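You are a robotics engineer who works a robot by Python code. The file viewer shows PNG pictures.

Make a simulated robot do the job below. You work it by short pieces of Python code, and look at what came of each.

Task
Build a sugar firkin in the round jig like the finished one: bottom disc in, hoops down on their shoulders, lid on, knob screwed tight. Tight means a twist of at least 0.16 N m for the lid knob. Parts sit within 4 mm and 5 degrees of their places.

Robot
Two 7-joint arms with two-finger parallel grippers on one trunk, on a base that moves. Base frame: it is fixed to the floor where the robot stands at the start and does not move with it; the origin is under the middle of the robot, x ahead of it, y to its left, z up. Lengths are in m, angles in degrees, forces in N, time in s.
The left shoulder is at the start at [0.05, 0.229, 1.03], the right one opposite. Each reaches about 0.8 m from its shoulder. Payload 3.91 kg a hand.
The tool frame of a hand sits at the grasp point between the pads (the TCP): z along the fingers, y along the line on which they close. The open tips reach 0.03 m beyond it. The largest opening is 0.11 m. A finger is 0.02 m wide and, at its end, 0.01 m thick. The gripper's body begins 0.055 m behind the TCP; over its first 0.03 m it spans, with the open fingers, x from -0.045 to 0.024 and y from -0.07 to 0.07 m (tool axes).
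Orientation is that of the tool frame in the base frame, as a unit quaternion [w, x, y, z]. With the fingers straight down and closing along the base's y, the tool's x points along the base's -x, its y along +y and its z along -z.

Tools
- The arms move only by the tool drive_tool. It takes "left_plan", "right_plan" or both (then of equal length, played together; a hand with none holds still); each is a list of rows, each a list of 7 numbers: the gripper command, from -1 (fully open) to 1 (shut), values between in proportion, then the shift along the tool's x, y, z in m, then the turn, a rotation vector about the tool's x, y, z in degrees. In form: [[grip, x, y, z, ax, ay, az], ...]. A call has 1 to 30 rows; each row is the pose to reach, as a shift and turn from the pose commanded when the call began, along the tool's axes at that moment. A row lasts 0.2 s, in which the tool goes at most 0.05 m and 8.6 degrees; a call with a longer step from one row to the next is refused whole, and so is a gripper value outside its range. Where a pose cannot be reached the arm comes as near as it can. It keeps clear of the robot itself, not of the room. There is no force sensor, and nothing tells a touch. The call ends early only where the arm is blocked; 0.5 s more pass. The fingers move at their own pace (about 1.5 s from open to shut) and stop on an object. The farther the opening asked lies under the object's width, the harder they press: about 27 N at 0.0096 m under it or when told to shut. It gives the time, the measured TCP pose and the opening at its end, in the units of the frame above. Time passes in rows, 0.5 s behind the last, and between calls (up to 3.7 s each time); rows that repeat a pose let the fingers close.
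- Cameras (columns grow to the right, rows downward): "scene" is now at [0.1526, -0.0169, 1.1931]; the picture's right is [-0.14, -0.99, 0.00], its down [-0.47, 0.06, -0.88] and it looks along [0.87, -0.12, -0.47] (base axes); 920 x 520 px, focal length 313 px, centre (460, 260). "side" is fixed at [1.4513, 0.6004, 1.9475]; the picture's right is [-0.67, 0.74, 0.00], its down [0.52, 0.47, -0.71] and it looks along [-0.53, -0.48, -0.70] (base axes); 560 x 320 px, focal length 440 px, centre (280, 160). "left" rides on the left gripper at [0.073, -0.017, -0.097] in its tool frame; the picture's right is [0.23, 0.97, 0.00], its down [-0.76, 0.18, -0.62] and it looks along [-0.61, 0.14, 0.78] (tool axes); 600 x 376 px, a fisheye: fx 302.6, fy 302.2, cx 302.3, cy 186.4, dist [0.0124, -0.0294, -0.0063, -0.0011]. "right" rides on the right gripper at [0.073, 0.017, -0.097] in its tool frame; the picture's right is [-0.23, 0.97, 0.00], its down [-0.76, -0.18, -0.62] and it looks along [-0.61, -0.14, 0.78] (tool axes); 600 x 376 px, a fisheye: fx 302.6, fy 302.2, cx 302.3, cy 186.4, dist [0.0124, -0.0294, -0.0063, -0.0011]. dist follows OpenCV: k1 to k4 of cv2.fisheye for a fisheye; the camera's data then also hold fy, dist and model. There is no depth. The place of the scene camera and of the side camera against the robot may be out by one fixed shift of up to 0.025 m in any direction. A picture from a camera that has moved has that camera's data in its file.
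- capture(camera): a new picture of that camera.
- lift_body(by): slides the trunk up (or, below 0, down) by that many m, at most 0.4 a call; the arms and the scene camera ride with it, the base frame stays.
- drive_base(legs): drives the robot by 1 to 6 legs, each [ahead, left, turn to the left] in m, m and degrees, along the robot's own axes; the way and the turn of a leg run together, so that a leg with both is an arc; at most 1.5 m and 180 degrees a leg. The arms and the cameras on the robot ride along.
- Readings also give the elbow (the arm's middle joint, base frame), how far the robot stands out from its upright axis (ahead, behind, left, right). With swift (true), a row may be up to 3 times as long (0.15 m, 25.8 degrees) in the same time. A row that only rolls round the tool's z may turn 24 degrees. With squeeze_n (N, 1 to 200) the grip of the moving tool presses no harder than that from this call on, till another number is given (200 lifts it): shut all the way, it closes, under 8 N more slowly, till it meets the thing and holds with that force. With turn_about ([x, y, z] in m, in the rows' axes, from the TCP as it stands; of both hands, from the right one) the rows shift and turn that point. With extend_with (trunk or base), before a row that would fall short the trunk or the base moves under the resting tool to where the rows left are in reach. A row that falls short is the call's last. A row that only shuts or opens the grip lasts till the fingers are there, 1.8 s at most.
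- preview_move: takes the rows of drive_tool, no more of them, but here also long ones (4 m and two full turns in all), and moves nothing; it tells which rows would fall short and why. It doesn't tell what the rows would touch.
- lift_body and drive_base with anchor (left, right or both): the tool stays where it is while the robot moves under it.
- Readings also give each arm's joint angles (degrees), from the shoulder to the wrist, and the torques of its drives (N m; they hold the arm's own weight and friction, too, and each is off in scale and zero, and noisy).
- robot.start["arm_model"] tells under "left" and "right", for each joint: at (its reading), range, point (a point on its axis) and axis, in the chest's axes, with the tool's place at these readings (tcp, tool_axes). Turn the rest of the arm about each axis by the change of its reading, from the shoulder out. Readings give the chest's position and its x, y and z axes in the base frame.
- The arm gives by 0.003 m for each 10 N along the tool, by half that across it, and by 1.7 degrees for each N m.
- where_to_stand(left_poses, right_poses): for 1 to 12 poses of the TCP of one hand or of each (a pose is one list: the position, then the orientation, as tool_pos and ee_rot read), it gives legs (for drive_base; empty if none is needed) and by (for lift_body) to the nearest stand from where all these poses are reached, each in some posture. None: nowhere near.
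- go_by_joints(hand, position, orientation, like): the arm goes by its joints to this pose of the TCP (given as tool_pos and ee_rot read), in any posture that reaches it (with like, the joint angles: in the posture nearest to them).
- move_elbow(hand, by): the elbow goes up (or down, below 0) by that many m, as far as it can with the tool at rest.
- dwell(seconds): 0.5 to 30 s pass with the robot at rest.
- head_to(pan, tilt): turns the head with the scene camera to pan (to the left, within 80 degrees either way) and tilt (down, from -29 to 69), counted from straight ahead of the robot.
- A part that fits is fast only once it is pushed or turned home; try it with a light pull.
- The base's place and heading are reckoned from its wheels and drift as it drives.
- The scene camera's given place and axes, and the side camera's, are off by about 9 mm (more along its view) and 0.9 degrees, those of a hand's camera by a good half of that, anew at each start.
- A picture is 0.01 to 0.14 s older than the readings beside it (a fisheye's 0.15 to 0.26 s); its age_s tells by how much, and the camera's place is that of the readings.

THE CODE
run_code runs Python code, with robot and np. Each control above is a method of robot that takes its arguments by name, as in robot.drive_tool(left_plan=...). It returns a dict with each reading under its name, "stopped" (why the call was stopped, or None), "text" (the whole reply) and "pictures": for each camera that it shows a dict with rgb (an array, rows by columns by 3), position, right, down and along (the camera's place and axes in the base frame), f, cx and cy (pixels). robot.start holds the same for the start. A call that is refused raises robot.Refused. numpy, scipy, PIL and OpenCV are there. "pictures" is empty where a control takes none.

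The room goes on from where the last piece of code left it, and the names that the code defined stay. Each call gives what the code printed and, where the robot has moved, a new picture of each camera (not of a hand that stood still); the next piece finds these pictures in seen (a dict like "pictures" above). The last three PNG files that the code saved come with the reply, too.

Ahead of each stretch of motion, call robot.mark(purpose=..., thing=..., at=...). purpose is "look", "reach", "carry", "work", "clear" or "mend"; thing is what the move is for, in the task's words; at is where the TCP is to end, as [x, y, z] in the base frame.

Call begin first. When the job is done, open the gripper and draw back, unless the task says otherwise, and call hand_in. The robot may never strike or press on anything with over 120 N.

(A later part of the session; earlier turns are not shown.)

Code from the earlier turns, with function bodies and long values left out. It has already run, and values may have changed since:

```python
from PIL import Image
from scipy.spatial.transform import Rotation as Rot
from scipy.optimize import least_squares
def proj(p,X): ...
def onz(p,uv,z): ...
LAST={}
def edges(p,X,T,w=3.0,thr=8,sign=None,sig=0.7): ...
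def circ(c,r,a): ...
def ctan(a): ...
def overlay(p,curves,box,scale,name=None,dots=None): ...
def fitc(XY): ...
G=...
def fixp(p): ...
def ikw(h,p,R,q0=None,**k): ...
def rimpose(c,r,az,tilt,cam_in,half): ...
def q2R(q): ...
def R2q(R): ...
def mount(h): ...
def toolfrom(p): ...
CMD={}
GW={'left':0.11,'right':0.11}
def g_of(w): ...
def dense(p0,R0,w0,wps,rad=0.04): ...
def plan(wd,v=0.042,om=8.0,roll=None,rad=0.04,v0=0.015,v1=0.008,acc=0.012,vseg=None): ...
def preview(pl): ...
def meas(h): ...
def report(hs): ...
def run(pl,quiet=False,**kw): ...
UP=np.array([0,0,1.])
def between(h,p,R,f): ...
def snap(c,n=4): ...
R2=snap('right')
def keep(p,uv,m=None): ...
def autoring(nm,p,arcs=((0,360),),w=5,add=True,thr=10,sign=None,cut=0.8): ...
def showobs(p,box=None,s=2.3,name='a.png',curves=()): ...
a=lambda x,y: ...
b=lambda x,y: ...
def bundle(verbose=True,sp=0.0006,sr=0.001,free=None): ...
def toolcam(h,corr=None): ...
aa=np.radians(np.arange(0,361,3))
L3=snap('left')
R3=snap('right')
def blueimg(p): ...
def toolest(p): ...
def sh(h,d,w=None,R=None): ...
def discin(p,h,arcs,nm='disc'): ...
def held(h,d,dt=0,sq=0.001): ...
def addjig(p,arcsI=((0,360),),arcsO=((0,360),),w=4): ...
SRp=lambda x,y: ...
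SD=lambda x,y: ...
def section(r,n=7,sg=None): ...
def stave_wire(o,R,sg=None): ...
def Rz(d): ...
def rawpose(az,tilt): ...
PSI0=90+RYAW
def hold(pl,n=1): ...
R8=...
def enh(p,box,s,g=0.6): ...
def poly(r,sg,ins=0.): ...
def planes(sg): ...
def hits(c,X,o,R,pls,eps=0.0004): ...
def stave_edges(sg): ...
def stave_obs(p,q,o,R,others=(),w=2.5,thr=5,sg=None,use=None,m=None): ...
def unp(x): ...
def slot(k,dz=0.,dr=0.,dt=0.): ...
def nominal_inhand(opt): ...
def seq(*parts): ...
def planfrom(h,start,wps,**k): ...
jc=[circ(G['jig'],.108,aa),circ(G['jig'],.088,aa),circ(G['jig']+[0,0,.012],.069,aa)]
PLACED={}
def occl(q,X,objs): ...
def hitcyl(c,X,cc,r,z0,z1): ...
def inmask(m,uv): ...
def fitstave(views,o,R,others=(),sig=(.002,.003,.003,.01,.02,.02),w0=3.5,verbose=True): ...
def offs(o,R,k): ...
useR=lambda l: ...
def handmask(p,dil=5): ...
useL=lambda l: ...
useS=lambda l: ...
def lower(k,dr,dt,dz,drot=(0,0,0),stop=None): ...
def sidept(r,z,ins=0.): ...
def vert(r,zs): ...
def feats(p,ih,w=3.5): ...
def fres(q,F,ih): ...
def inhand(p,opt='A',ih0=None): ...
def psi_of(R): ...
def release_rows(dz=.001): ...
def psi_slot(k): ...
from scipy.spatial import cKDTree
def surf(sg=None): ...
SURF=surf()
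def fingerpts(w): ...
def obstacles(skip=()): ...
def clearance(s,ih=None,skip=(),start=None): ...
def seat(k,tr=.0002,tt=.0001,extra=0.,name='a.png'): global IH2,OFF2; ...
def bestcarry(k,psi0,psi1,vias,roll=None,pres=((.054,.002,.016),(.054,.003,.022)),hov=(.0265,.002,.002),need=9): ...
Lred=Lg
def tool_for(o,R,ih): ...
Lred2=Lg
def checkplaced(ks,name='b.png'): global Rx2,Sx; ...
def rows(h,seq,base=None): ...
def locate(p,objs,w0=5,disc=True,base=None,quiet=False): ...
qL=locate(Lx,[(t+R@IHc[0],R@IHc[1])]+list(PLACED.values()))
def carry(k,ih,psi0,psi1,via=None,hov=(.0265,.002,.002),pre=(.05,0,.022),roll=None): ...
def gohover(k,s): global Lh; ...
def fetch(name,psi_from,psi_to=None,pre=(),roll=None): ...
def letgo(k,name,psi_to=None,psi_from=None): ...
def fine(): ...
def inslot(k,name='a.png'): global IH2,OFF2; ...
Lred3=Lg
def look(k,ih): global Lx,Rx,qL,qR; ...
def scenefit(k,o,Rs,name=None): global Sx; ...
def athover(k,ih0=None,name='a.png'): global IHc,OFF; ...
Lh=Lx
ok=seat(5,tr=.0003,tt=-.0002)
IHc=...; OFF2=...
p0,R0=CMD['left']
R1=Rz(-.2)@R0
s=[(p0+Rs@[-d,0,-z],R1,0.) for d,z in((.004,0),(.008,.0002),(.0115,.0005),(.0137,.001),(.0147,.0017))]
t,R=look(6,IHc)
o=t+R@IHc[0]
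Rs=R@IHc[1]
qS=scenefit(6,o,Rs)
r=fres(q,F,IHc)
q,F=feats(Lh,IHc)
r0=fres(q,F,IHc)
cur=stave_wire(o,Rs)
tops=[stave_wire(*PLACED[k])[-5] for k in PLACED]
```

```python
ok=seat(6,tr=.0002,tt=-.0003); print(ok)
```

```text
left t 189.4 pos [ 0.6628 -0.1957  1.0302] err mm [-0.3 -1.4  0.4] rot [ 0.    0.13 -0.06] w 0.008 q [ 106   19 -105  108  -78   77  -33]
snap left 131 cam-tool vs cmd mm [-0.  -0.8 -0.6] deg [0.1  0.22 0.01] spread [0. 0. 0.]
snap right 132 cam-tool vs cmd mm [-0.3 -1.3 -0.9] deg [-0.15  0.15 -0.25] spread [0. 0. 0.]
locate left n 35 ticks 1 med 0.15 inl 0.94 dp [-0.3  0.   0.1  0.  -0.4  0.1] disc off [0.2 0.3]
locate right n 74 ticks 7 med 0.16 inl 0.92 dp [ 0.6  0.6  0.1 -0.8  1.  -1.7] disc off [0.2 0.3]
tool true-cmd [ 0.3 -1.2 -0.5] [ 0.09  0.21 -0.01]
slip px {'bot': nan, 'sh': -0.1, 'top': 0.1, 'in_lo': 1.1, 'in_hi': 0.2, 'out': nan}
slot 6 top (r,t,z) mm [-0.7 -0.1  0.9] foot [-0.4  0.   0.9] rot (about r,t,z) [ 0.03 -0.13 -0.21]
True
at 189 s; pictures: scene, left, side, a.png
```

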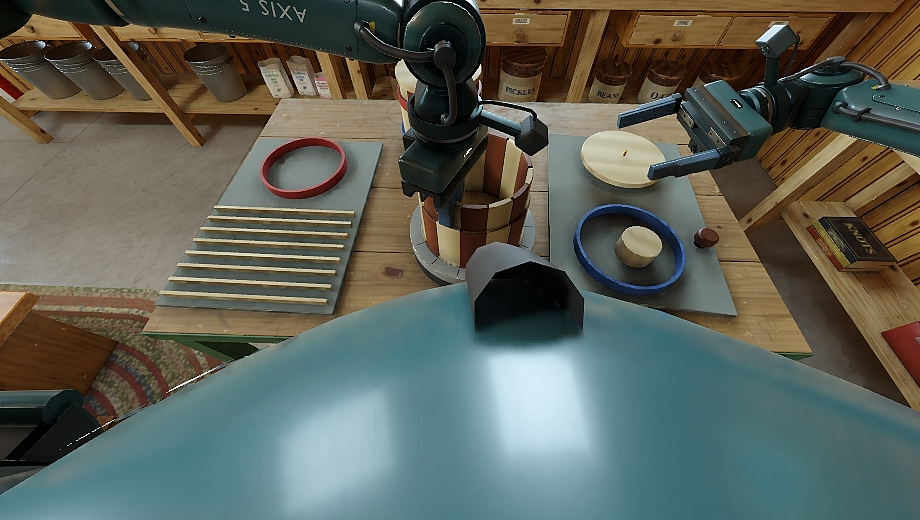

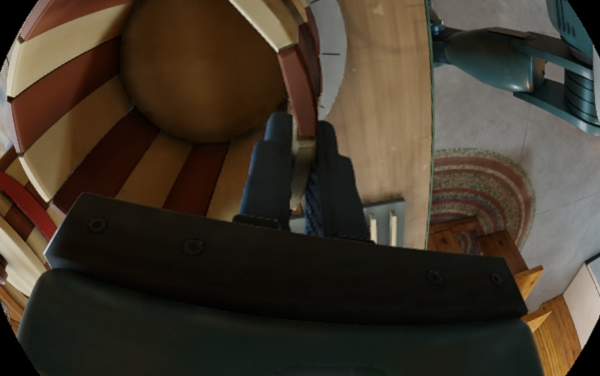

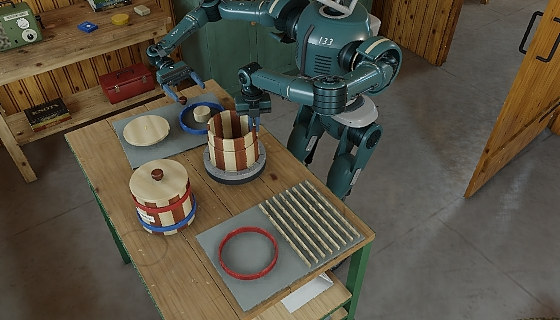

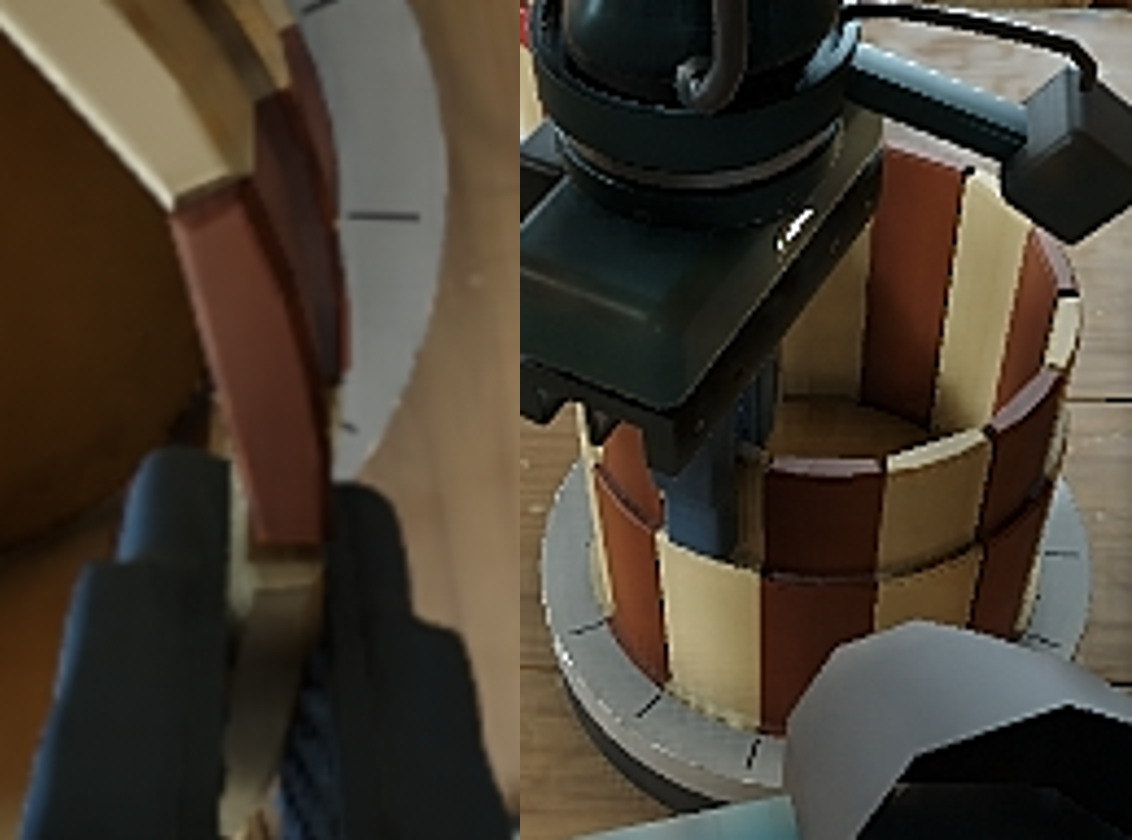

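```python
def hoopfit(views,x0,kind,its=4,w0=3,prior=None):
    # x: cx,cy,ztop,ro,ri,h
    x=np.array(x0,float); a=np.radians(np.arange(0,360,3.))
    for it in range(its):
        obs=[]
        for p,extra in views:
            q=fixp(p); r=p['rgb'].astype(float); v=(r[...,2]-r[...,0]) if kind=='blue' else (r[...,0]-r[...,1]); qc=dict(q,rgb=np.repeat((128+v)[...,None],3,2)); m=handmask(p,3)
            c=np.array([x[0],x[1],x[2]]); X0=circ(c,x[3],a); D=q['position']-X0; facing=(D[:,:2]*(X0-c)[:,:2]).sum(1)/x[3]/np.linalg.norm(D,axis=1)
            for nm,rr,dz,cond,qq in(('ot',3,0,facing<.03,qc),('it',4,0,facing<-.12,q),('it2',4,0,facing>0,qc),('ib',4,1,facing<-.15,qc),('ob',3,1,facing>.15,qc)):
                X=circ(c-UP*dz*x[5],x[rr],a); uv,n,ok=edges(qq,X,ctan(a),w0 if it==0 else 1.5,6); ok&=cond&~inmask(m,uv)&extra(q,X)
                obs.append((q,nm,rr,dz,a[ok],uv[ok],n[ok]))
        def f(x): return np.concatenate([((proj(q,circ([x[0],x[1],x[2]-dz*x[5]],x[rr],aa_))-uv)*n).sum(1) for q,nm,rr,dz,aa_,uv,n in obs if len(aa_)]+[(x-x0)/(prior or [.02]*6)])
        s=least_squares(f,x,loss='cauchy',f_scale=.5,x_scale=.001); x=s.x
    for q,nm,rr,dz,aa_,uv,n in obs:
        if len(aa_): print('  ',q['cam'],q.get('id'),nm,len(aa_),np.median(((proj(q,circ([x[0],x[1],x[2]-dz*x[5]],x[rr],aa_))-uv)*n).sum(1)).round(2),end=';')
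    print(); print(kind,x); return x
def hoopcur(x): return [circ(x[:3],x[3],aa),circ(x[:3],x[4],aa),circ(x[:3]-x[5]*UP,x[3],aa),circ(x[:3]-x[5]*UP,x[4],aa)]
nodisc=lambda q,X:~hitcyl(q['position'],X,G['disc'],.072,.898,.911); al=lambda q,X:np.ones(len(X),bool)
Sb=snap('scene',4); locate(Sb,list(PLACED.values()),disc=False)
HB=hoopfit([(L3,nodisc),(R3,nodisc),(R2,nodisc),(Sb,al),(R8,al)],[0.6461,-0.5027,0.880,0.091,0.085,0.016],'blue')
q=fixp(Lred2); print(fitc(onz(q,[(34,70),(105,164),(180,65),(60,5)],0.884)[:,:2])[0])
HR=hoopfit([(Lred,al),(Lred2,al),(Lred3,al),(Sb,al)],[*fitc(onz(q,[(34,70),(105,164),(180,65),(60,5)],0.884)[:,:2])[0][:2],0.884,0.087,0.081,0.016],'red',w0=4)
Image.fromarray(np.hstack([overlay(fixp(Sb),hoopcur(HB),(565,195,700,305),6),overlay(fixp(Lred2),hoopcur(HR),(20,0,200,176),3.75)])).save('a.png')
overlay(fixp(L3),hoopcur(HB),(130,0,480,190),4,'b.png');
```

```text
locate scene n 74 ticks 4 med 0.17 inl 0.95 dp [ 0.  -0.2  0.7 -0.1  0.6  2.7] disc off [0.2 0.3]
   left 3 ot 43 -0.0;   left 3 it 38 0.1;   left 3 ib 37 0.11;   right 4 ot 27 0.19;   right 4 it 20 0.06;   right 4 ib 13 -0.08;   right 2 ot 82 -0.01;   right 2 it 57 -0.21;   right 2 ib 10 0.22;   scene 134 ot 70 -0.07;   scene 134 it 58 -0.28;   scene 134 it2 52 -0.48;   scene 134 ib 58 -0.3;   scene 134 ob 39 -0.28;   right 18 ot 16 0.82;   right 18 it 11 0.9;   right 18 ib 9 1.28;
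blue [ 0.6453 -0.5025  0.8846  0.0898  0.0844  0.0197]
[0.959  0.0684 0.0889]
   left 43 ot 43 0.1;   left 43 it 38 0.38;   left 43 it2 44 -0.24;   left 43 ib 53 0.14;   left 43 ob 38 -0.2;   left 50 ot 73 -0.28;   left 50 it 70 -0.34;   left 50 it2 34 0.21;   left 50 ib 67 -0.29;   left 50 ob 25 0.19;   left 87 ot 55 -0.11;   left 87 it 48 -0.03;   left 87 it2 12 -0.32;   left 87 ib 45 -0.09;   scene 134 ot 67 0.32;   scene 134 it 60 0.25;   scene 134 it2 52 -0.19;   scene 134 ib 58 0.14;   scene 134 ob 48 0.01;
red [0.9627 0.0675 0.8873 0.0845 0.0792 0.0189]
at 189 s; pictures: a.png, b.png
```

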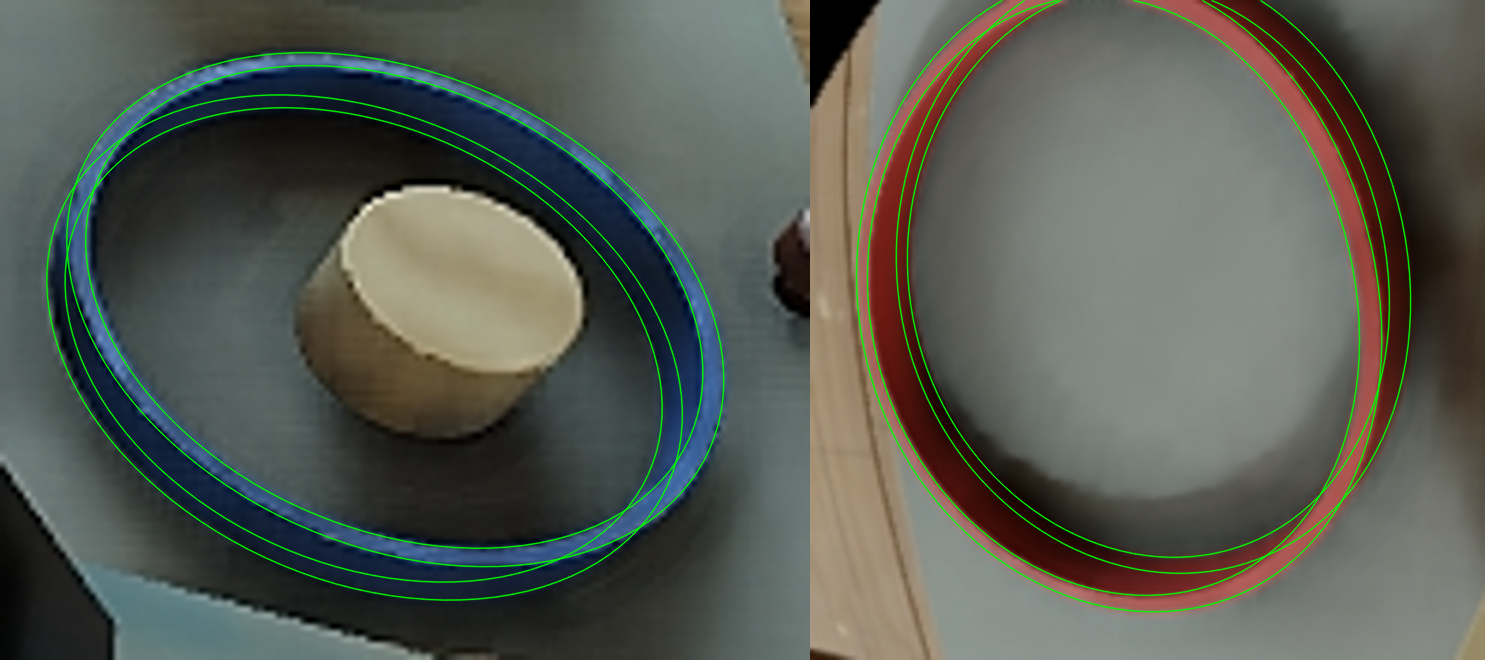

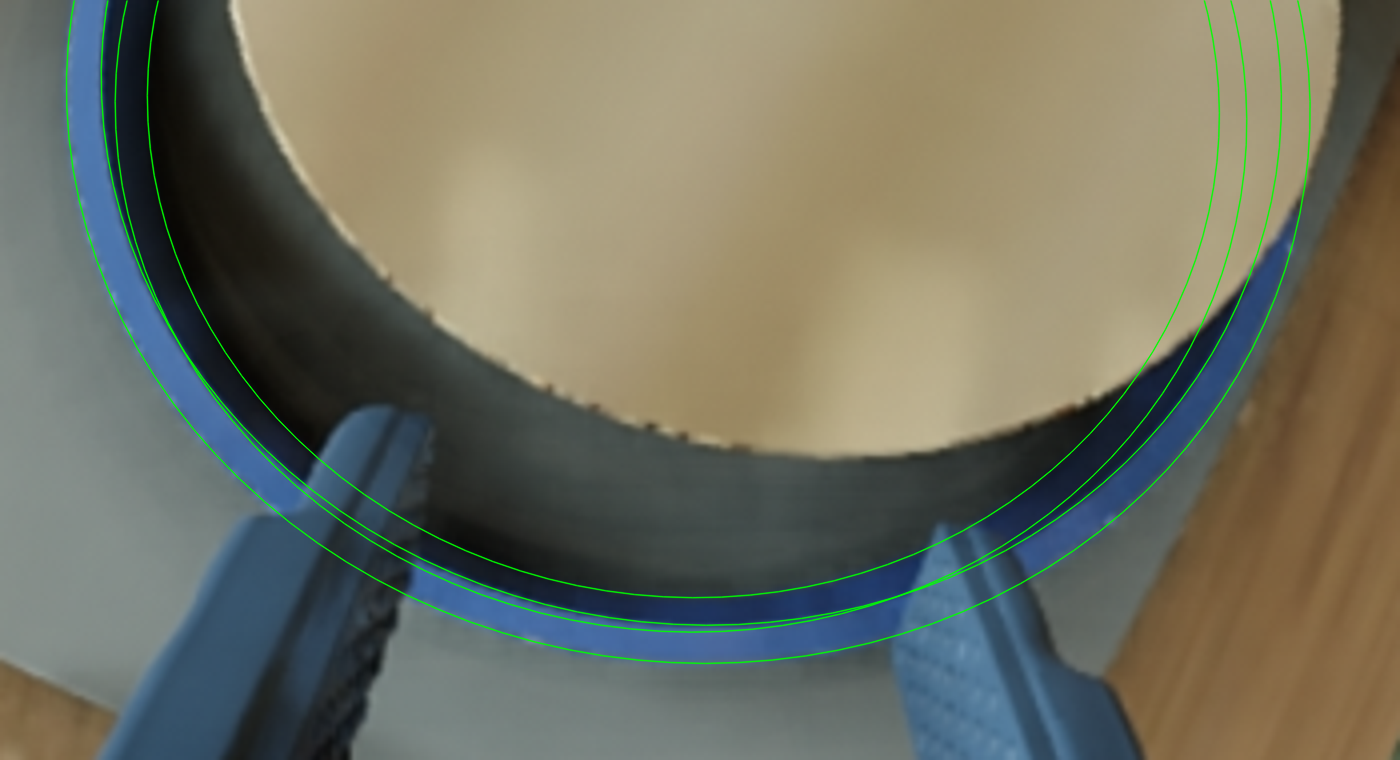

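```python
PLACED[6]=slot(6)
def handpts(h,w,cam=True):
    P=[fingerpts(w)]
    g=np.array([[x,y,z] for x in np.linspace(-.045,.024,6) for y in np.linspace(-.07,.07,11) for z in(-.055,-.07,-.085)]); P.append(g)
    P.append(np.array([[x,y,z] for x in np.linspace(-.055,.036,7) for y in np.linspace(-.073,.073,11) for z in(-.088,-.1,-.115,-.13)]))
    a=np.linspace(0,2*np.pi,24,endpoint=False); P+=[np.c_[.052*np.cos(a),.052*np.sin(a),np.full(24,z)] for z in np.linspace(-.13,-.24,9)]
    t,M=mount(h)
    if cam: P.append(t+np.array([[x,y,z] for x in np.linspace(-.018,.018,5) for y in np.linspace(-.018,.018,5) for z in(.003,-.015,-.032)])@M.T)
    return np.vstack(P)
t,R=toolfrom(Lx); u=proj(fixp(Sb),t+handpts('left',.008)@R.T); t,R=toolfrom(Rx); u2=proj(fixp(Sb),t+handpts('right',.1)@R.T)
overlay(fixp(Sb),[],(370,0,860,260),2.9,'a.png',dots=np.vstack([u,u2]))
KN=np.array([0.632,-0.635,0.898]); LID=G['lid'].copy()
def world(extra=(),lid=True,knob=True):
    a=np.radians(np.arange(0,360,2.)); P=[o+SURF[::2]@R.T for o,R in PLACED.values()]+[circ(G['jig'],r,a) for r in np.arange(.088,.109,.004)]+[circ([1.0165,-.235,z],.09,a) for z in np.arange(.86,1.05,.01)]
    if lid: P+=[circ(LID[:3]-UP*z,r,a) for r in np.arange(.083,0,-.008) for z in(0,.009)]+[circ(LID[:3]+.012*UP,.003,a)]
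    if knob: P+=[circ(KN-UP*z,r,a[::6]) for r in(.016,.008) for z in(0,.006,.013)]
    return cKDTree(np.vstack(P+list(extra)))
W=world()
for ax in(100,110,120,130,140):
  for tl in(20,24):
    s=f'ax {ax} tilt {tl}'
    for nm,c in(('pick',HB[:3]-.007*UP),('top',G['jig']+.16*UP),('low',G['jig']+.016*UP)):
        for h,az in(('left',ax),('right',ax+180)):
            p,R=rimpose(c,HB[3]+(.008 if nm!='top' else 0),az,tl,1,.03); X=p+handpts(h,.06)@R.T; d=W.query(X)[0]; nf=len(fingerpts(.06))
            q,e=ikw(h,p,R,center=.3,it=40); s+=' | %s %s f%d b%d j2=%d e%.0f'%(nm,h[0],d[:nf].min()*1e3,d[nf:].min()*1e3,q[1],e*1e3)
    print(s)
```

```text
ax 100 tilt 20 | pick l f30 b1 j2=-6 e0 | pick r f1 b48 j2=65 e0 | top l f31 b115 j2=42 e0 | top r f31 b115 j2=37 e0 | low l f11 b17 j2=43 e0 | low r f11 b16 j2=37 e0
ax 100 tilt 24 | pick l f27 b0 j2=-4 e0 | pick r f1 b45 j2=64 e0 | top l f31 b114 j2=45 e0 | top r f31 b114 j2=39 e0 | low l f10 b19 j2=45 e0 | low r f10 b18 j2=38 e0
ax 110 tilt 20 | pick l f38 b7 j2=-9 e0 | pick r f1 b44 j2=59 e0 | top l f31 b115 j2=41 e0 | top r f31 b115 j2=32 e0 | low l f11 b17 j2=42 e0 | low r f11 b17 j2=31 e0
ax 110 tilt 24 | pick l f35 b5 j2=-7 e0 | pick r f1 b39 j2=58 e0 | top l f31 b114 j2=44 e0 | top r f31 b114 j2=33 e0 | low l f10 b19 j2=45 e0 | low r f10 b19 j2=32 e0
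ax 120 tilt 20 | pick l f52 b40 j2=-12 e0 | pick r f12 b42 j2=53 e0 | top l f31 b115 j2=39 e0 | top r f31 b115 j2=26 e0 | low l f11 b17 j2=39 e0 | low r f11 b17 j2=25 e0
ax 120 tilt 24 | pick l f50 b36 j2=-11 e0 | pick r f12 b37 j2=51 e0 | top l f31 b114 j2=41 e0 | top r f31 b114 j2=27 e0 | low l f10 b19 j2=42 e0 | low r f10 b18 j2=25 e0
ax 130 tilt 20 | pick l f70 b61 j2=-16 e0 | pick r f5 b42 j2=48 e0 | top l f31 b115 j2=34 e0 | top r f31 b102 j2=20 e0 | low l f11 b17 j2=35 e0 | low r f11 b17 j2=19 e0
ax 130 tilt 24 | pick l f70 b58 j2=-15 e0 | pick r f3 b37 j2=45 e0 | top l f31 b114 j2=37 e0 | top r f31 b97 j2=20 e0 | low l f10 b18 j2=37 e0 | low r f10 b19 j2=18 e0
ax 140 tilt 20 | pick l f91 b87 j2=-21 e0 | pick r f4 b42 j2=43 e0 | top l f31 b115 j2=29 e0 | top r f31 b86 j2=13 e0 | low l f11 b17 j2=29 e0 | low r f11 b17 j2=11 e0
ax 140 tilt 24 | pick l f91 b86 j2=-21 e0 | pick r f2 b36 j2=40 e0 | top l f31 b114 j2=30 e0 | top r f31 b81 j2=12 e0 | low l f10 b18 j2=30 e0 | low r f10 b19 j2=9 e0
at 189 s; pictures: a.png
```

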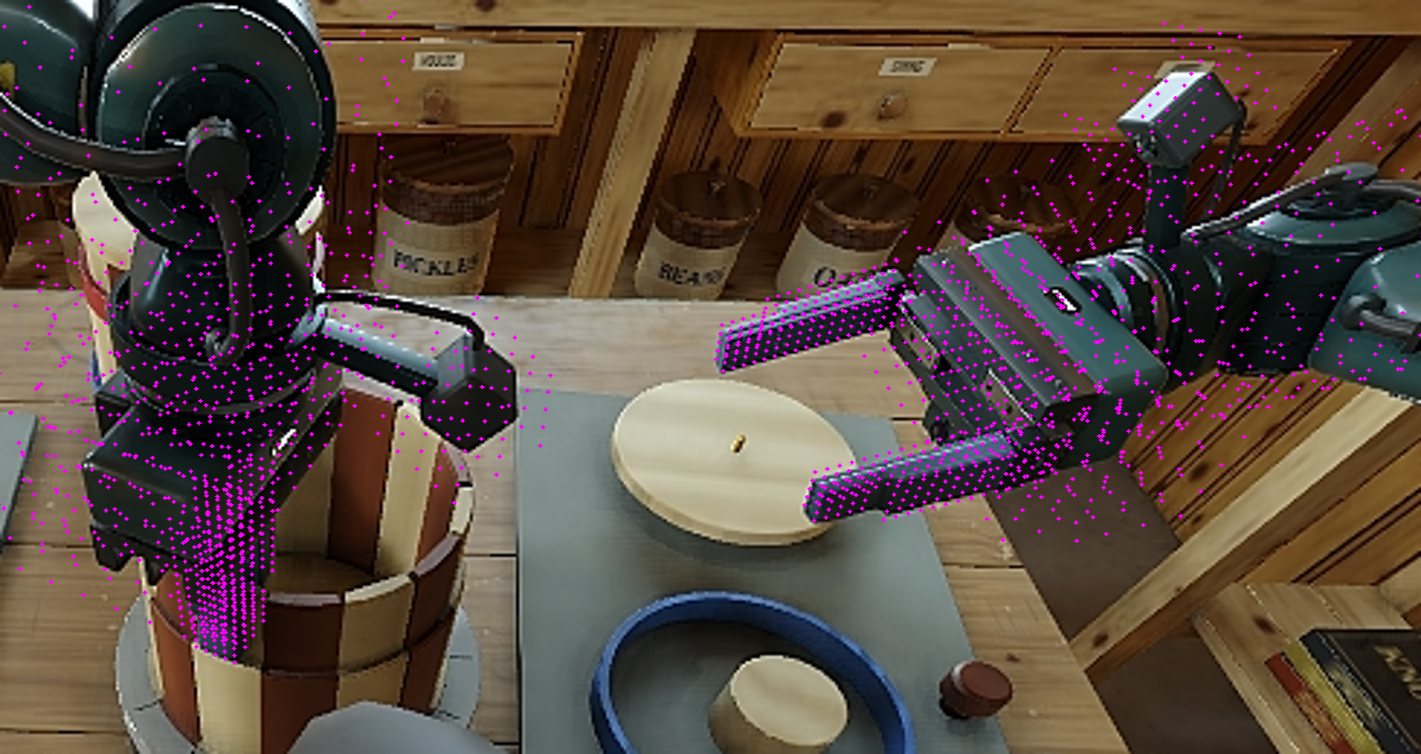

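```python
def clear2(pl,W=None,start=None):
    W=W or world(); out={}; pts={}
    for h,s in pl.items():
        pts[h]=[p+handpts(h,w)@R.T for p,R,w in s]; out[h]=np.array([W.query(X)[0].min()*1e3 for X in pts[h]]).round().astype(int); print(h,out[h])
    if len(pl)==2: print('between',np.array([cKDTree(a).query(b)[0].min()*1e3 for a,b in zip(pts['left'],pts['right'])]).round().astype(int))
    return out
AX=121; TILT=22; HALF=.027; nl=Rz(AX)[:,0]; HC=HB[:3]-.007*UP
pl_,Rl=rimpose(HC,HB[3],AX,TILT,1,HALF); pr_,Rr=rimpose(HC,HB[3],AX+180,TILT,1,HALF)
p0,R0=CMD['left']; p0=p0-.0008*UP
sv=CMD['left'],GW['left']; CMD['left']=[p0,R0]; GW['left']=.022
def mix(R0,R1,f): return R0@Rot.from_rotvec(Rot.from_matrix(R0.T@R1).as_rotvec()*f).as_matrix()
pR,RR0=CMD['right']; hl=pl_+.008*nl; hr=pr_-.007*nl
pl=plan({'left':[(np.r_[p0[:2],1.088],R0,.024),(np.array([.605,-.30,1.10]),mix(R0,Rl,.55),.04),(hl+[-.005,.005,.085],Rl,2*HALF),(hl,Rl,2*HALF)],
         'right':[(pR+[.003,-.012,0],mix(RR0,Rr,.06),.095),(np.array([.72,-.585,1.045]),mix(RR0,Rr,.6),.07),(hr+[0,0,.06],Rr,2*HALF),(hr,Rr,2*HALF)]},v=.036,v0=.01,v1=.004,acc=.009,rad=[.016,.06,.04])
CMD['left'],GW['left']=sv
pl={'left':[(p0,R0,0.),(p0,R0,.022)]+pl['left'],'right':[(pR,RR0,.1)]*2+pl['right']}
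clear2(pl); r=preview(pl)
```

```text
left [ 3  6  7  8 27 30 32 33 31 31 43 49 35 48 48 44 44 40]
right [128 128 129 131 132 136 136 130 122 111  96  77  60  43  28  22  17  15]
between [175 175 186 204 224 232 241 232 222 207 187 163 138 117 111 108 107 106]
18 rows: every row is in reach
at 189 s; pictures: scene, side
```

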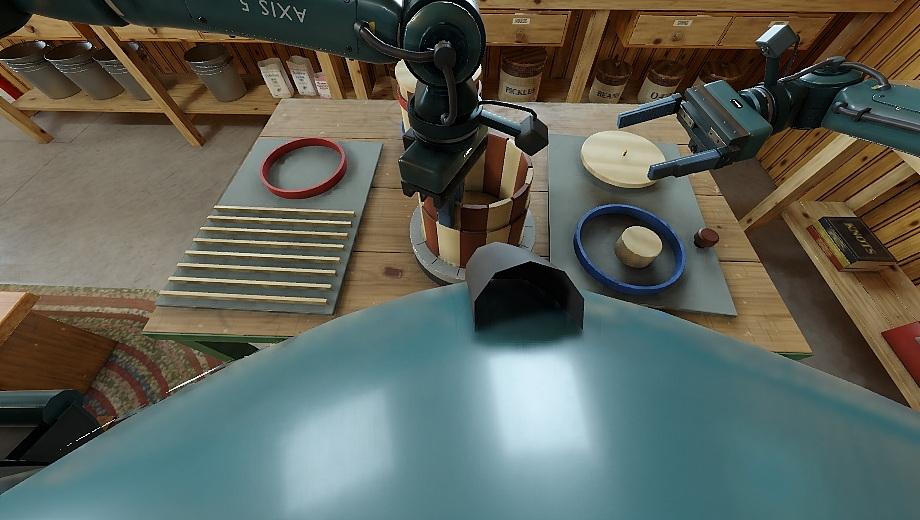

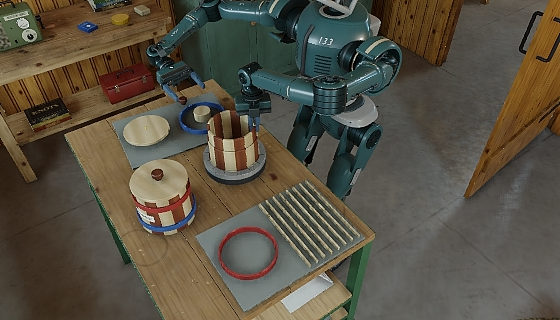

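```python
import inspect
robot.mark(purpose='reach',thing='blue hoop',at=[float(x) for x in pr_])
run(hold(pl,2))
qL=snap('left');qR=snap('right');qS=snap('scene')
```

```text
left t 193.7 pos [ 0.5872 -0.4067  0.8999] err mm [ 0.6 -2.  -1.8] rot [ 0.16  0.04 -0.07] w 0.0541 q [  92  -17 -114   88 -109   54   66]
right t 193.7 pos [ 0.704  -0.5995  0.9012] err mm [ 0.4  0.  -0.5] rot [ 0.17  0.32 -0.11] w 0.0539 q [  86   52 -110   65  -63   81 -124]
snap left 135 cam-tool vs cmd mm [-0.   0.1 -0.7] deg [ 0.25  0.05 -0.18] spread [0. 0. 0.]
snap right 136 cam-tool vs cmd mm [ 0.5 -0.7 -0.3] deg [ 0.    0.21 -0.07] spread [0. 0. 0.]
at 194 s; pictures: scene, right, left, side
```

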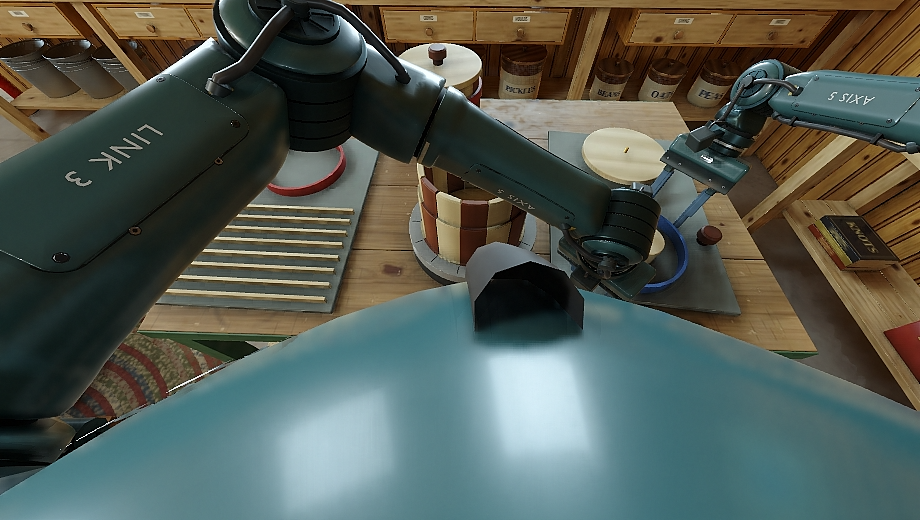

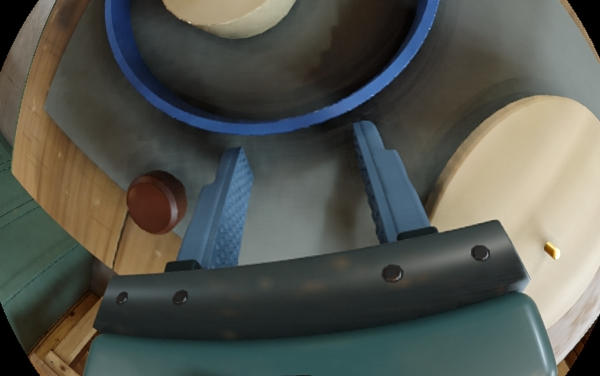

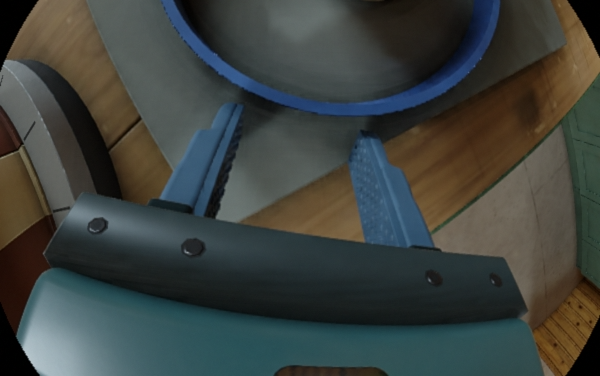

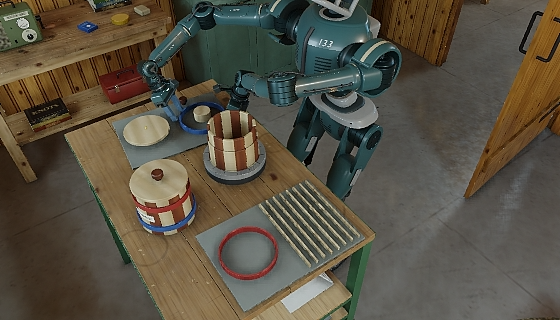

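```python
xL=hoopfit([(qL,al)],HB,'blue',prior=[.02,.02,.001,.0003,.0003,.0005])
xR=hoopfit([(qR,al)],HB,'blue',prior=[.02,.02,.001,.0003,.0003,.0005])
xB=hoopfit([(qL,al),(qR,al)],HB,'blue')
```

```text
   left 135 ot 48 -0.02;   left 135 it 22 0.07;   left 135 ib 21 -0.02;
blue [ 0.6451 -0.5016  0.887   0.0897  0.0845  0.0198]
   right 136 ot 54 -0.05;   right 136 it 35 0.1;   right 136 ib 30 -0.02;
blue [ 0.6463 -0.5031  0.8853  0.0898  0.0845  0.0198]
   left 135 ot 49 0.1;   left 135 it 19 0.89;   left 135 ib 21 0.8;   right 136 ot 54 -0.02;   right 136 it 35 -0.06;   right 136 ib 29 -0.19;
blue [ 0.6455 -0.5023  0.8838  0.0909  0.0856  0.0201]
at 194 s; pictures: none, as the robot has not moved
```

```python
for q,x,h in((qL,xL,'left'),(qR,xR,'right')):
    t,R=toolfrom(fixp(q)); w=q['read'][h+'_width']/2
    print(h,'tool',t,'cmd',CMD[h][0])
    for sx in(-.01,.01):
        print('  ',sx,[(np.round((np.hypot(*(X-x[:3])[:2])-x[3])*1e3,1),np.round((X[2]-x[2])*1e3,1)) for X in(t+R@[sx,-w,.03],t+R@[sx,w,.03])])
    print('  centre in tool',R.T@(x[:3]-t))
overlay(fixp(qL),hoopcur(xL),(100,0,560,200),2.5,'a.png');overlay(fixp(qR),hoopcur(xR),(60,0,520,200),2.5,'b.png')
print(LAST.keys())
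```

```text
left tool [ 0.5821 -0.402   0.8995] cmd [ 0.5866 -0.4047  0.9017]
   -0.01 [(np.float64(28.4), np.float64(-19.3)), (np.float64(30.2), np.float64(-18.9))]
   0.01 [(np.float64(10.3), np.float64(-11.9)), (np.float64(12.3), np.float64(-11.4))]
  centre in tool [ 0.1046 -0.0037  0.0555]
right tool [ 0.7041 -0.5962  0.9042] cmd [ 0.7036 -0.5995  0.9017]
   -0.01 [(np.float64(20.7), np.float64(-12.9)), (np.float64(21.6), np.float64(-12.5))]
   0.01 [(np.float64(2.7), np.float64(-5.3)), (np.float64(3.8), np.float64(-5.0))]
  centre in tool [ 0.0944 -0.0018  0.0587]
dict_keys(['stopped', 'text', 'time_s', 'left_tool_pos', 'left_ee_rot', 'left_width', 'left_joint angles', 'left_joint torques', 'left_elbow', 'right_tool_pos', 'right_ee_rot', 'right_width', 'right_joint angles', 'right_joint torques', 'right_elbow', 'trunk travel left (down, up)', 'robot x, y, heading', 'stands out', 'chest position', 'chest axes', 'head pan, tilt', 'arm_model', 'stopped in leg 1', "left joints allow a turn about the tool's z of", "right joints allow a turn about the tool's z of"])
at 194 s; pictures: a.png, b.png
```

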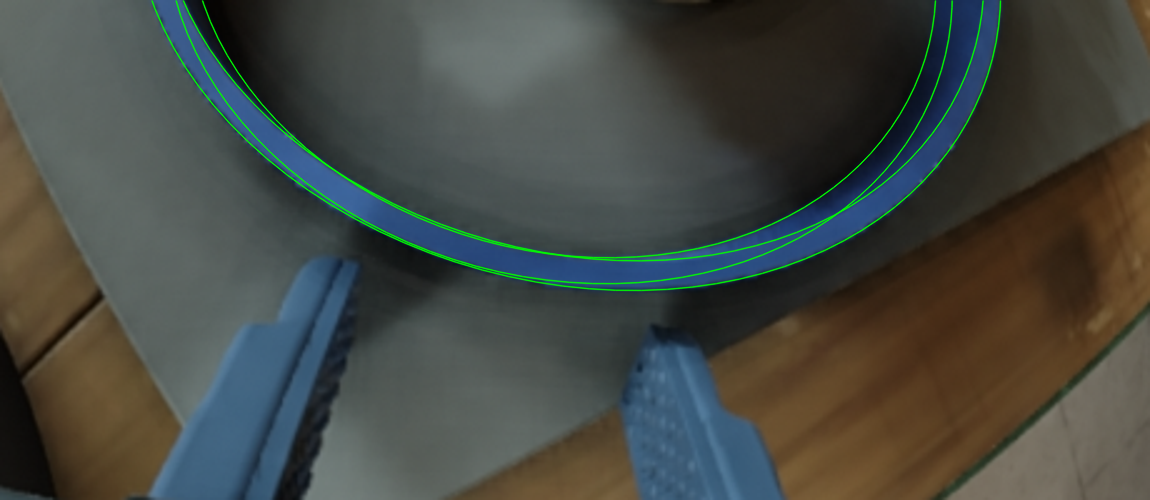

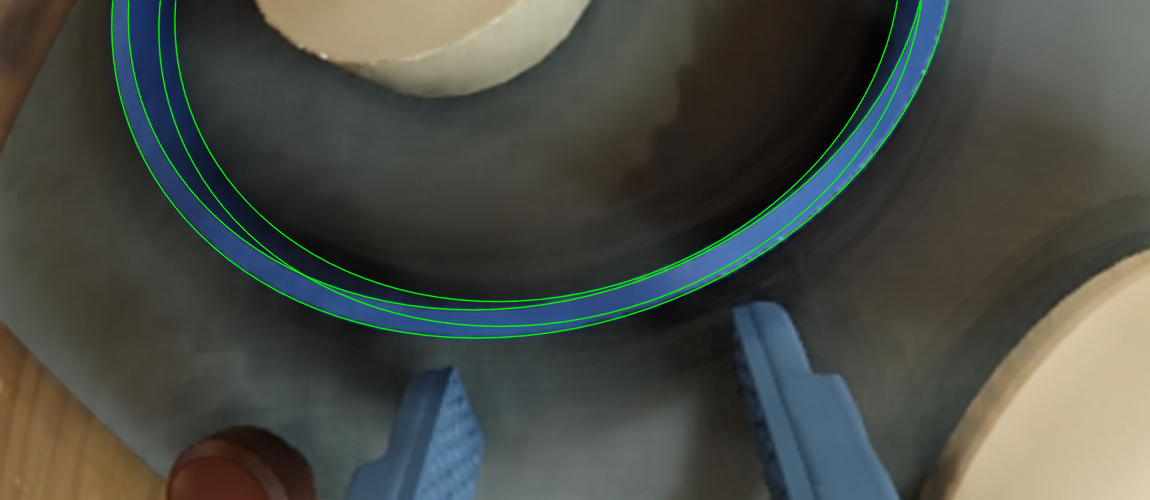

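```python
def gaps(q,x,h):
    t,R=toolest(q); w=q['read'][h+'_width']/2
    print(h,'tool',t,'cmd',CMD[h][0],'read',q['read'][h+'_tool_pos'])
    for sx in(.01,-.01):
        print('  ',sx,[(float(np.round((np.hypot(*(X-x[:3])[:2])-x[3])*1e3,1)),float(np.round((X[2]-x[2])*1e3,1))) for X in(t+R@[sx,-w,.03],t+R@[sx,w,.03])])
    print('  centre in tool',R.T@(x[:3]-t))
gaps(qL,xL,'left');gaps(qR,xR,'right')
print(Rl.T@(HB[:3]-pl_),Rr.T@(HB[:3]-pr_))
print(LAST['left_joint torques'],LAST['right_joint torques'])
print(LAST['left_elbow'],LAST['right_elbow'],LAST['chest position'])
```

```text
left tool [ 0.5865 -0.4046  0.901 ] cmd [ 0.5866 -0.4047  0.9017] read [0.5872, -0.4067, 0.8999]
   0.01 [(6.9, -10.1), (7.2, -10.2)]
   -0.01 [(24.8, -17.6), (25.1, -17.6)]
  centre in tool [ 0.1001 -0.0006  0.055 ]
right tool [ 0.7041 -0.6002  0.9014] cmd [ 0.7036 -0.5995  0.9017] read [0.704, -0.5995, 0.9012]
   0.01 [(6.7, -7.9), (6.4, -8.1)]
   -0.01 [(24.5, -15.4), (24.4, -15.6)]
  centre in tool [0.0987 0.0004 0.0574]
[0.092  0.     0.0556] [0.092  0.     0.0556]
[11.11, 1.01, 6.94, 0.31, -0.39, -0.21, -0.08] [13.19, 0.06, 5.92, 0.42, 0.36, 0.17, 0.15]
[0.6404, -0.0877, 1.2011] [0.4591, -0.6507, 1.1815] [0.2865, -0.1506, 1.2021]
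at 194 s; pictures: none, as the robot has not moved
```

```python
SQ=.0035
sq=plan({'left':[sh('left',-nl*(.0070+SQ)+.002*UP)],'right':[sh('right',nl*(.00655+SQ))]},v=.004,v0=.004,v1=.003)
sq=hold(sq,1)
L0=sq['left'][-1][0].copy(); R0=sq['right'][-1][0].copy()
dz=1.047-(HB[2]-HB[5])
save={h:[CMD[h][0].copy(),CMD[h][1].copy()] for h in CMD}
CMD['left'][0]=L0.copy();CMD['right'][0]=R0.copy()
up=plan({'left':[sh('left',dz*UP)],'right':[sh('right',dz*UP)]},v=.025,v0=.005,v1=.008,acc=.006)
for h in CMD: CMD[h]=save[h]
pl={h:sq[h]+up[h] for h in sq}
print(len(pl['left']),dz); preview(pl); clear2(pl)
```

```text
14 0.18208653527292906
14 rows: every row is in reach
left [ 41  42  43  43  44  44  46  48  51  54  66  81  94 102]
right [ 17  18  18  18  18  23  29  43  64  86 110 131 147 157]
between [99 92 85 85 85 85 85 85 85 85 85 85 85 85]
at 194 s; pictures: scene, side
```

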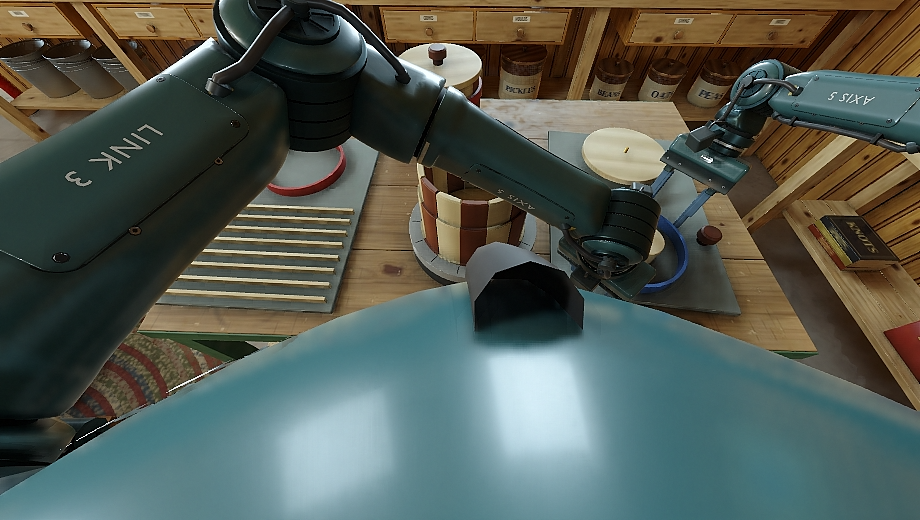

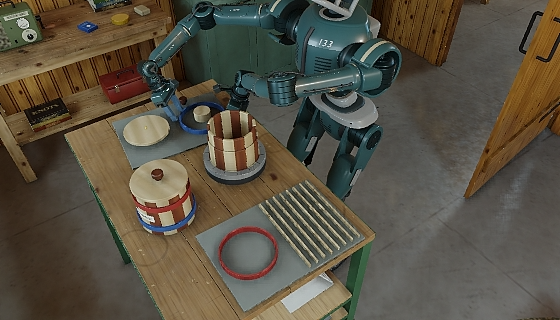

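```python
robot.mark(purpose='reach',thing='blue hoop',at=[float(x) for x in R0])
run(sq)
eL=(np.array(LAST['left_tool_pos'])-CMD['left'][0])@nl; eR=(np.array(LAST['right_tool_pos'])-CMD['right'][0])@-nl
print('give mm',eL*1e3,eR*1e3,LAST['left_joint torques'],LAST['right_joint torques'])
qL=snap('left');qR=snap('right')
xL=hoopfit([(qL,al)],HB,'blue',prior=[.02,.02,.003,.0003,.0003,.0005])
xR=hoopfit([(qR,al)],HB,'blue',prior=[.02,.02,.003,.0003,.0003,.0005])
gaps(qL,xL,'left');gaps(qR,xR,'right')
```

```text
left t 194.9 pos [ 0.5908 -0.4134  0.903 ] err mm [-1.2  0.3 -0.7] rot [ 0.71  0.27 -0.1 ] w 0.0546 q [  89  -16 -111   86 -110   58   62]
right t 194.9 pos [ 0.698  -0.5933  0.9021] err mm [-0.4 -2.4  0.4] rot [-0.52  0.01  0.03] w 0.0545 q [  88   53 -111   68  -63   80 -122]
give mm 0.8363255153716124 1.8184338172175463 [13.33, 0.56, 9.15, -1.29, -1.24, -0.92, -0.15] [12.09, -2.38, 5.98, 2.74, 1.77, 0.73, 0.33]
snap left 138 cam-tool vs cmd mm [-1.6  0.3 -1.5] deg [ 0.84  0.13 -0.08] spread [0. 0. 0.]
snap right 139 cam-tool vs cmd mm [ 1.3 -3.3 -0.3] deg [-0.52  0.    0.01] spread [0. 0. 0.]
   left 138 ot 45 0.0;   left 138 it 31 0.01;   left 138 ib 33 0.0;
blue [ 0.6442 -0.5043  0.8876  0.0897  0.0845  0.0198]
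   right 139 ot 50 -0.09;   right 139 it 53 0.06;   right 139 ib 43 -0.01;
blue [ 0.645  -0.5039  0.8865  0.0897  0.0845  0.0197]
left tool [ 0.5904 -0.4134  0.9023] cmd [ 0.592  -0.4137  0.9037] read [0.5908, -0.4134, 0.903]
   0.01 [(0.2, -9.5), (-0.2, -9.8)]
   -0.01 [(18.1, -16.8), (17.8, -17.1)]
  centre in tool [0.0932 0.0006 0.0519]
right tool [ 0.6998 -0.5943  0.9014] cmd [ 0.6984 -0.5909  0.9017] read [0.698, -0.5933, 0.9021]
   0.01 [(-0.2, -9.1), (0.0, -9.4)]
   -0.01 [(17.7, -16.5), (17.8, -16.7)]
  centre in tool [ 0.0928 -0.0004  0.0528]
at 195 s; pictures: scene, right, left, side
```

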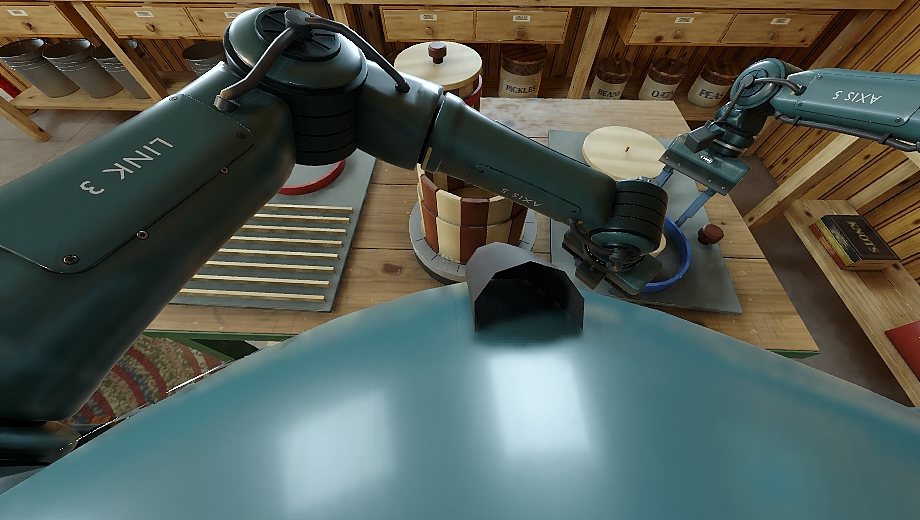

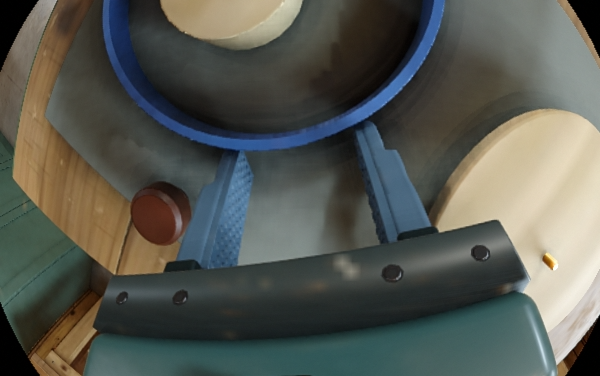

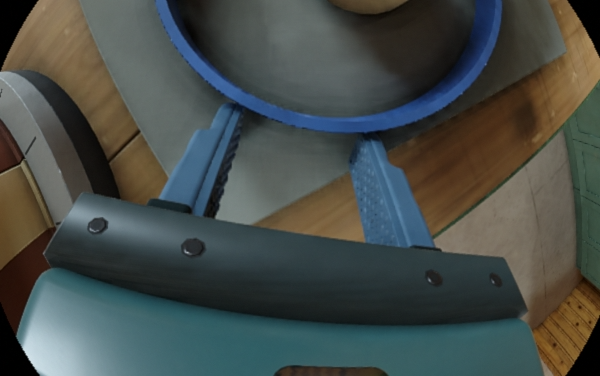

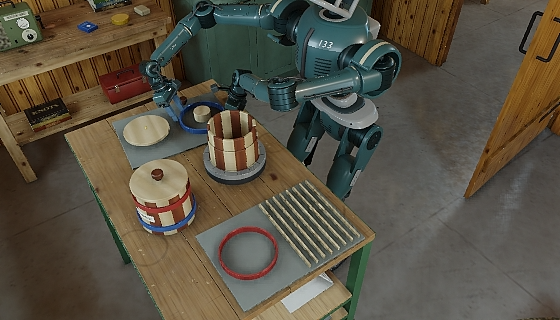

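```python
hc=np.array([.6447,-.5038,HB[2]])   # hoop top centre as held
OFFL=CMD['left'][0]-hc; OFFR=CMD['right'][0]-hc
def both(c): return {'left':(np.array(c)+OFFL,None,None),'right':(np.array(c)+OFFR,None,None)}
def path2(cs,**k): return plan({h:[both(c)[h] for c in cs] for h in('left','right')},**k)
J=np.array(G['jig'][:3]); zt=1.049+HB[5]
pl=path2([[hc[0],hc[1],zt],[J[0],J[1],zt],],v=.024,v0=.005,v1=.005,acc=.005,rad=.05)
print(len(pl['left'])); preview(pl); clear2(pl)
W=world()
print('hoop',[int(W.query(circ(r[0]-OFFL-HB[5]*UP,.087,aa))[0].min()*1e3) for r in pl['left']])
```

```text
22
22 rows: every row is in reach
left [44 44 45 48 49 52 61 75 87 76 57 39 26 24 25 28 28 25 24 28 31 33]
right [ 18  22  28  38  57  79 101 124 147 160 163 162 140 120  99  81  63  49  39  34  32  30]
between [85 85 85 85 85 85 85 85 85 85 85 85 85 85 85 85 85 85 85 85 85 85]
hoop [31, 28, 28, 36, 53, 74, 96, 105, 95, 77, 55, 33, 17, 17, 17, 17, 17, 17, 17, 17, 17, 18]
at 195 s; pictures: scene, side
```

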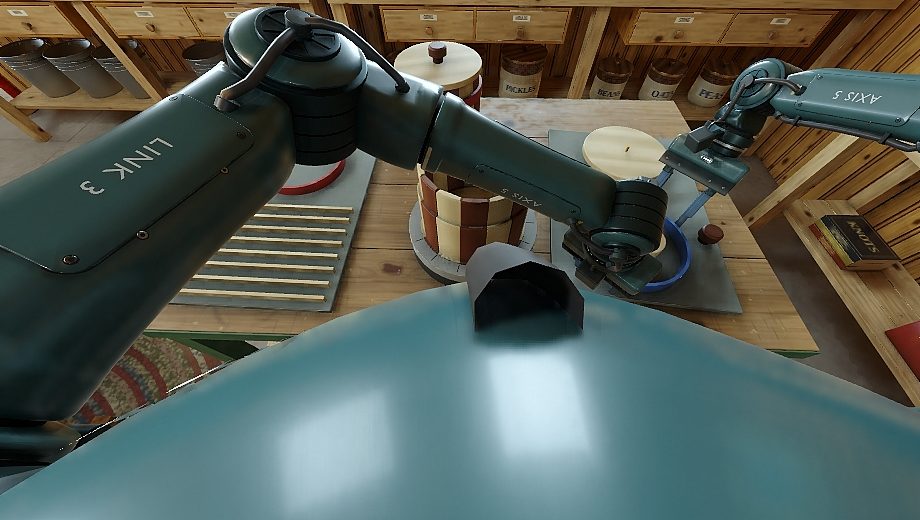

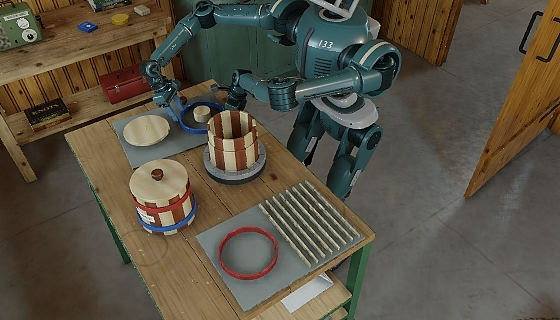

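```python
robot.mark(purpose='carry',thing='blue hoop',at=[float(x) for x in (np.array([J[0],J[1],.905+HB[5]])+OFFR)])
run(hold(pl,1))
print(LAST['left_joint torques'],LAST['right_joint torques'])
qL=snap('left');qR=snap('right');qS=snap('scene')
```

```text
left t 199.8 pos [ 0.6685 -0.152   1.0867] err mm [-0.1 -0.2 -1.1] rot [ 0.16  0.04 -0.07] w 0.0542 q [105  40 -93 127 -90  71  39]
right t 199.8 pos [ 0.7756 -0.3309  1.0865] err mm [ 0.5 -1.9  0.7] rot [-0.05  0.16 -0.05] w 0.054 q [ 103   25 -102   71  -55   87  -87]
[11.2, 0.24, 7.18, -0.63, -0.24, -0.23, -0.1] [15.46, -0.13, 6.61, 0.01, 0.46, -0.2, 0.1]
snap left 140 cam-tool vs cmd mm [ 0.6 -0.3 -2.1] deg [ 0.23 -0.04 -0.23] spread [0. 0. 0.]
snap right 141 cam-tool vs cmd mm [ 0.9 -1.9  0.3] deg [-0.06  0.11 -0.04] spread [0. 0. 0.]
at 200 s; pictures: scene, right, left, side
```

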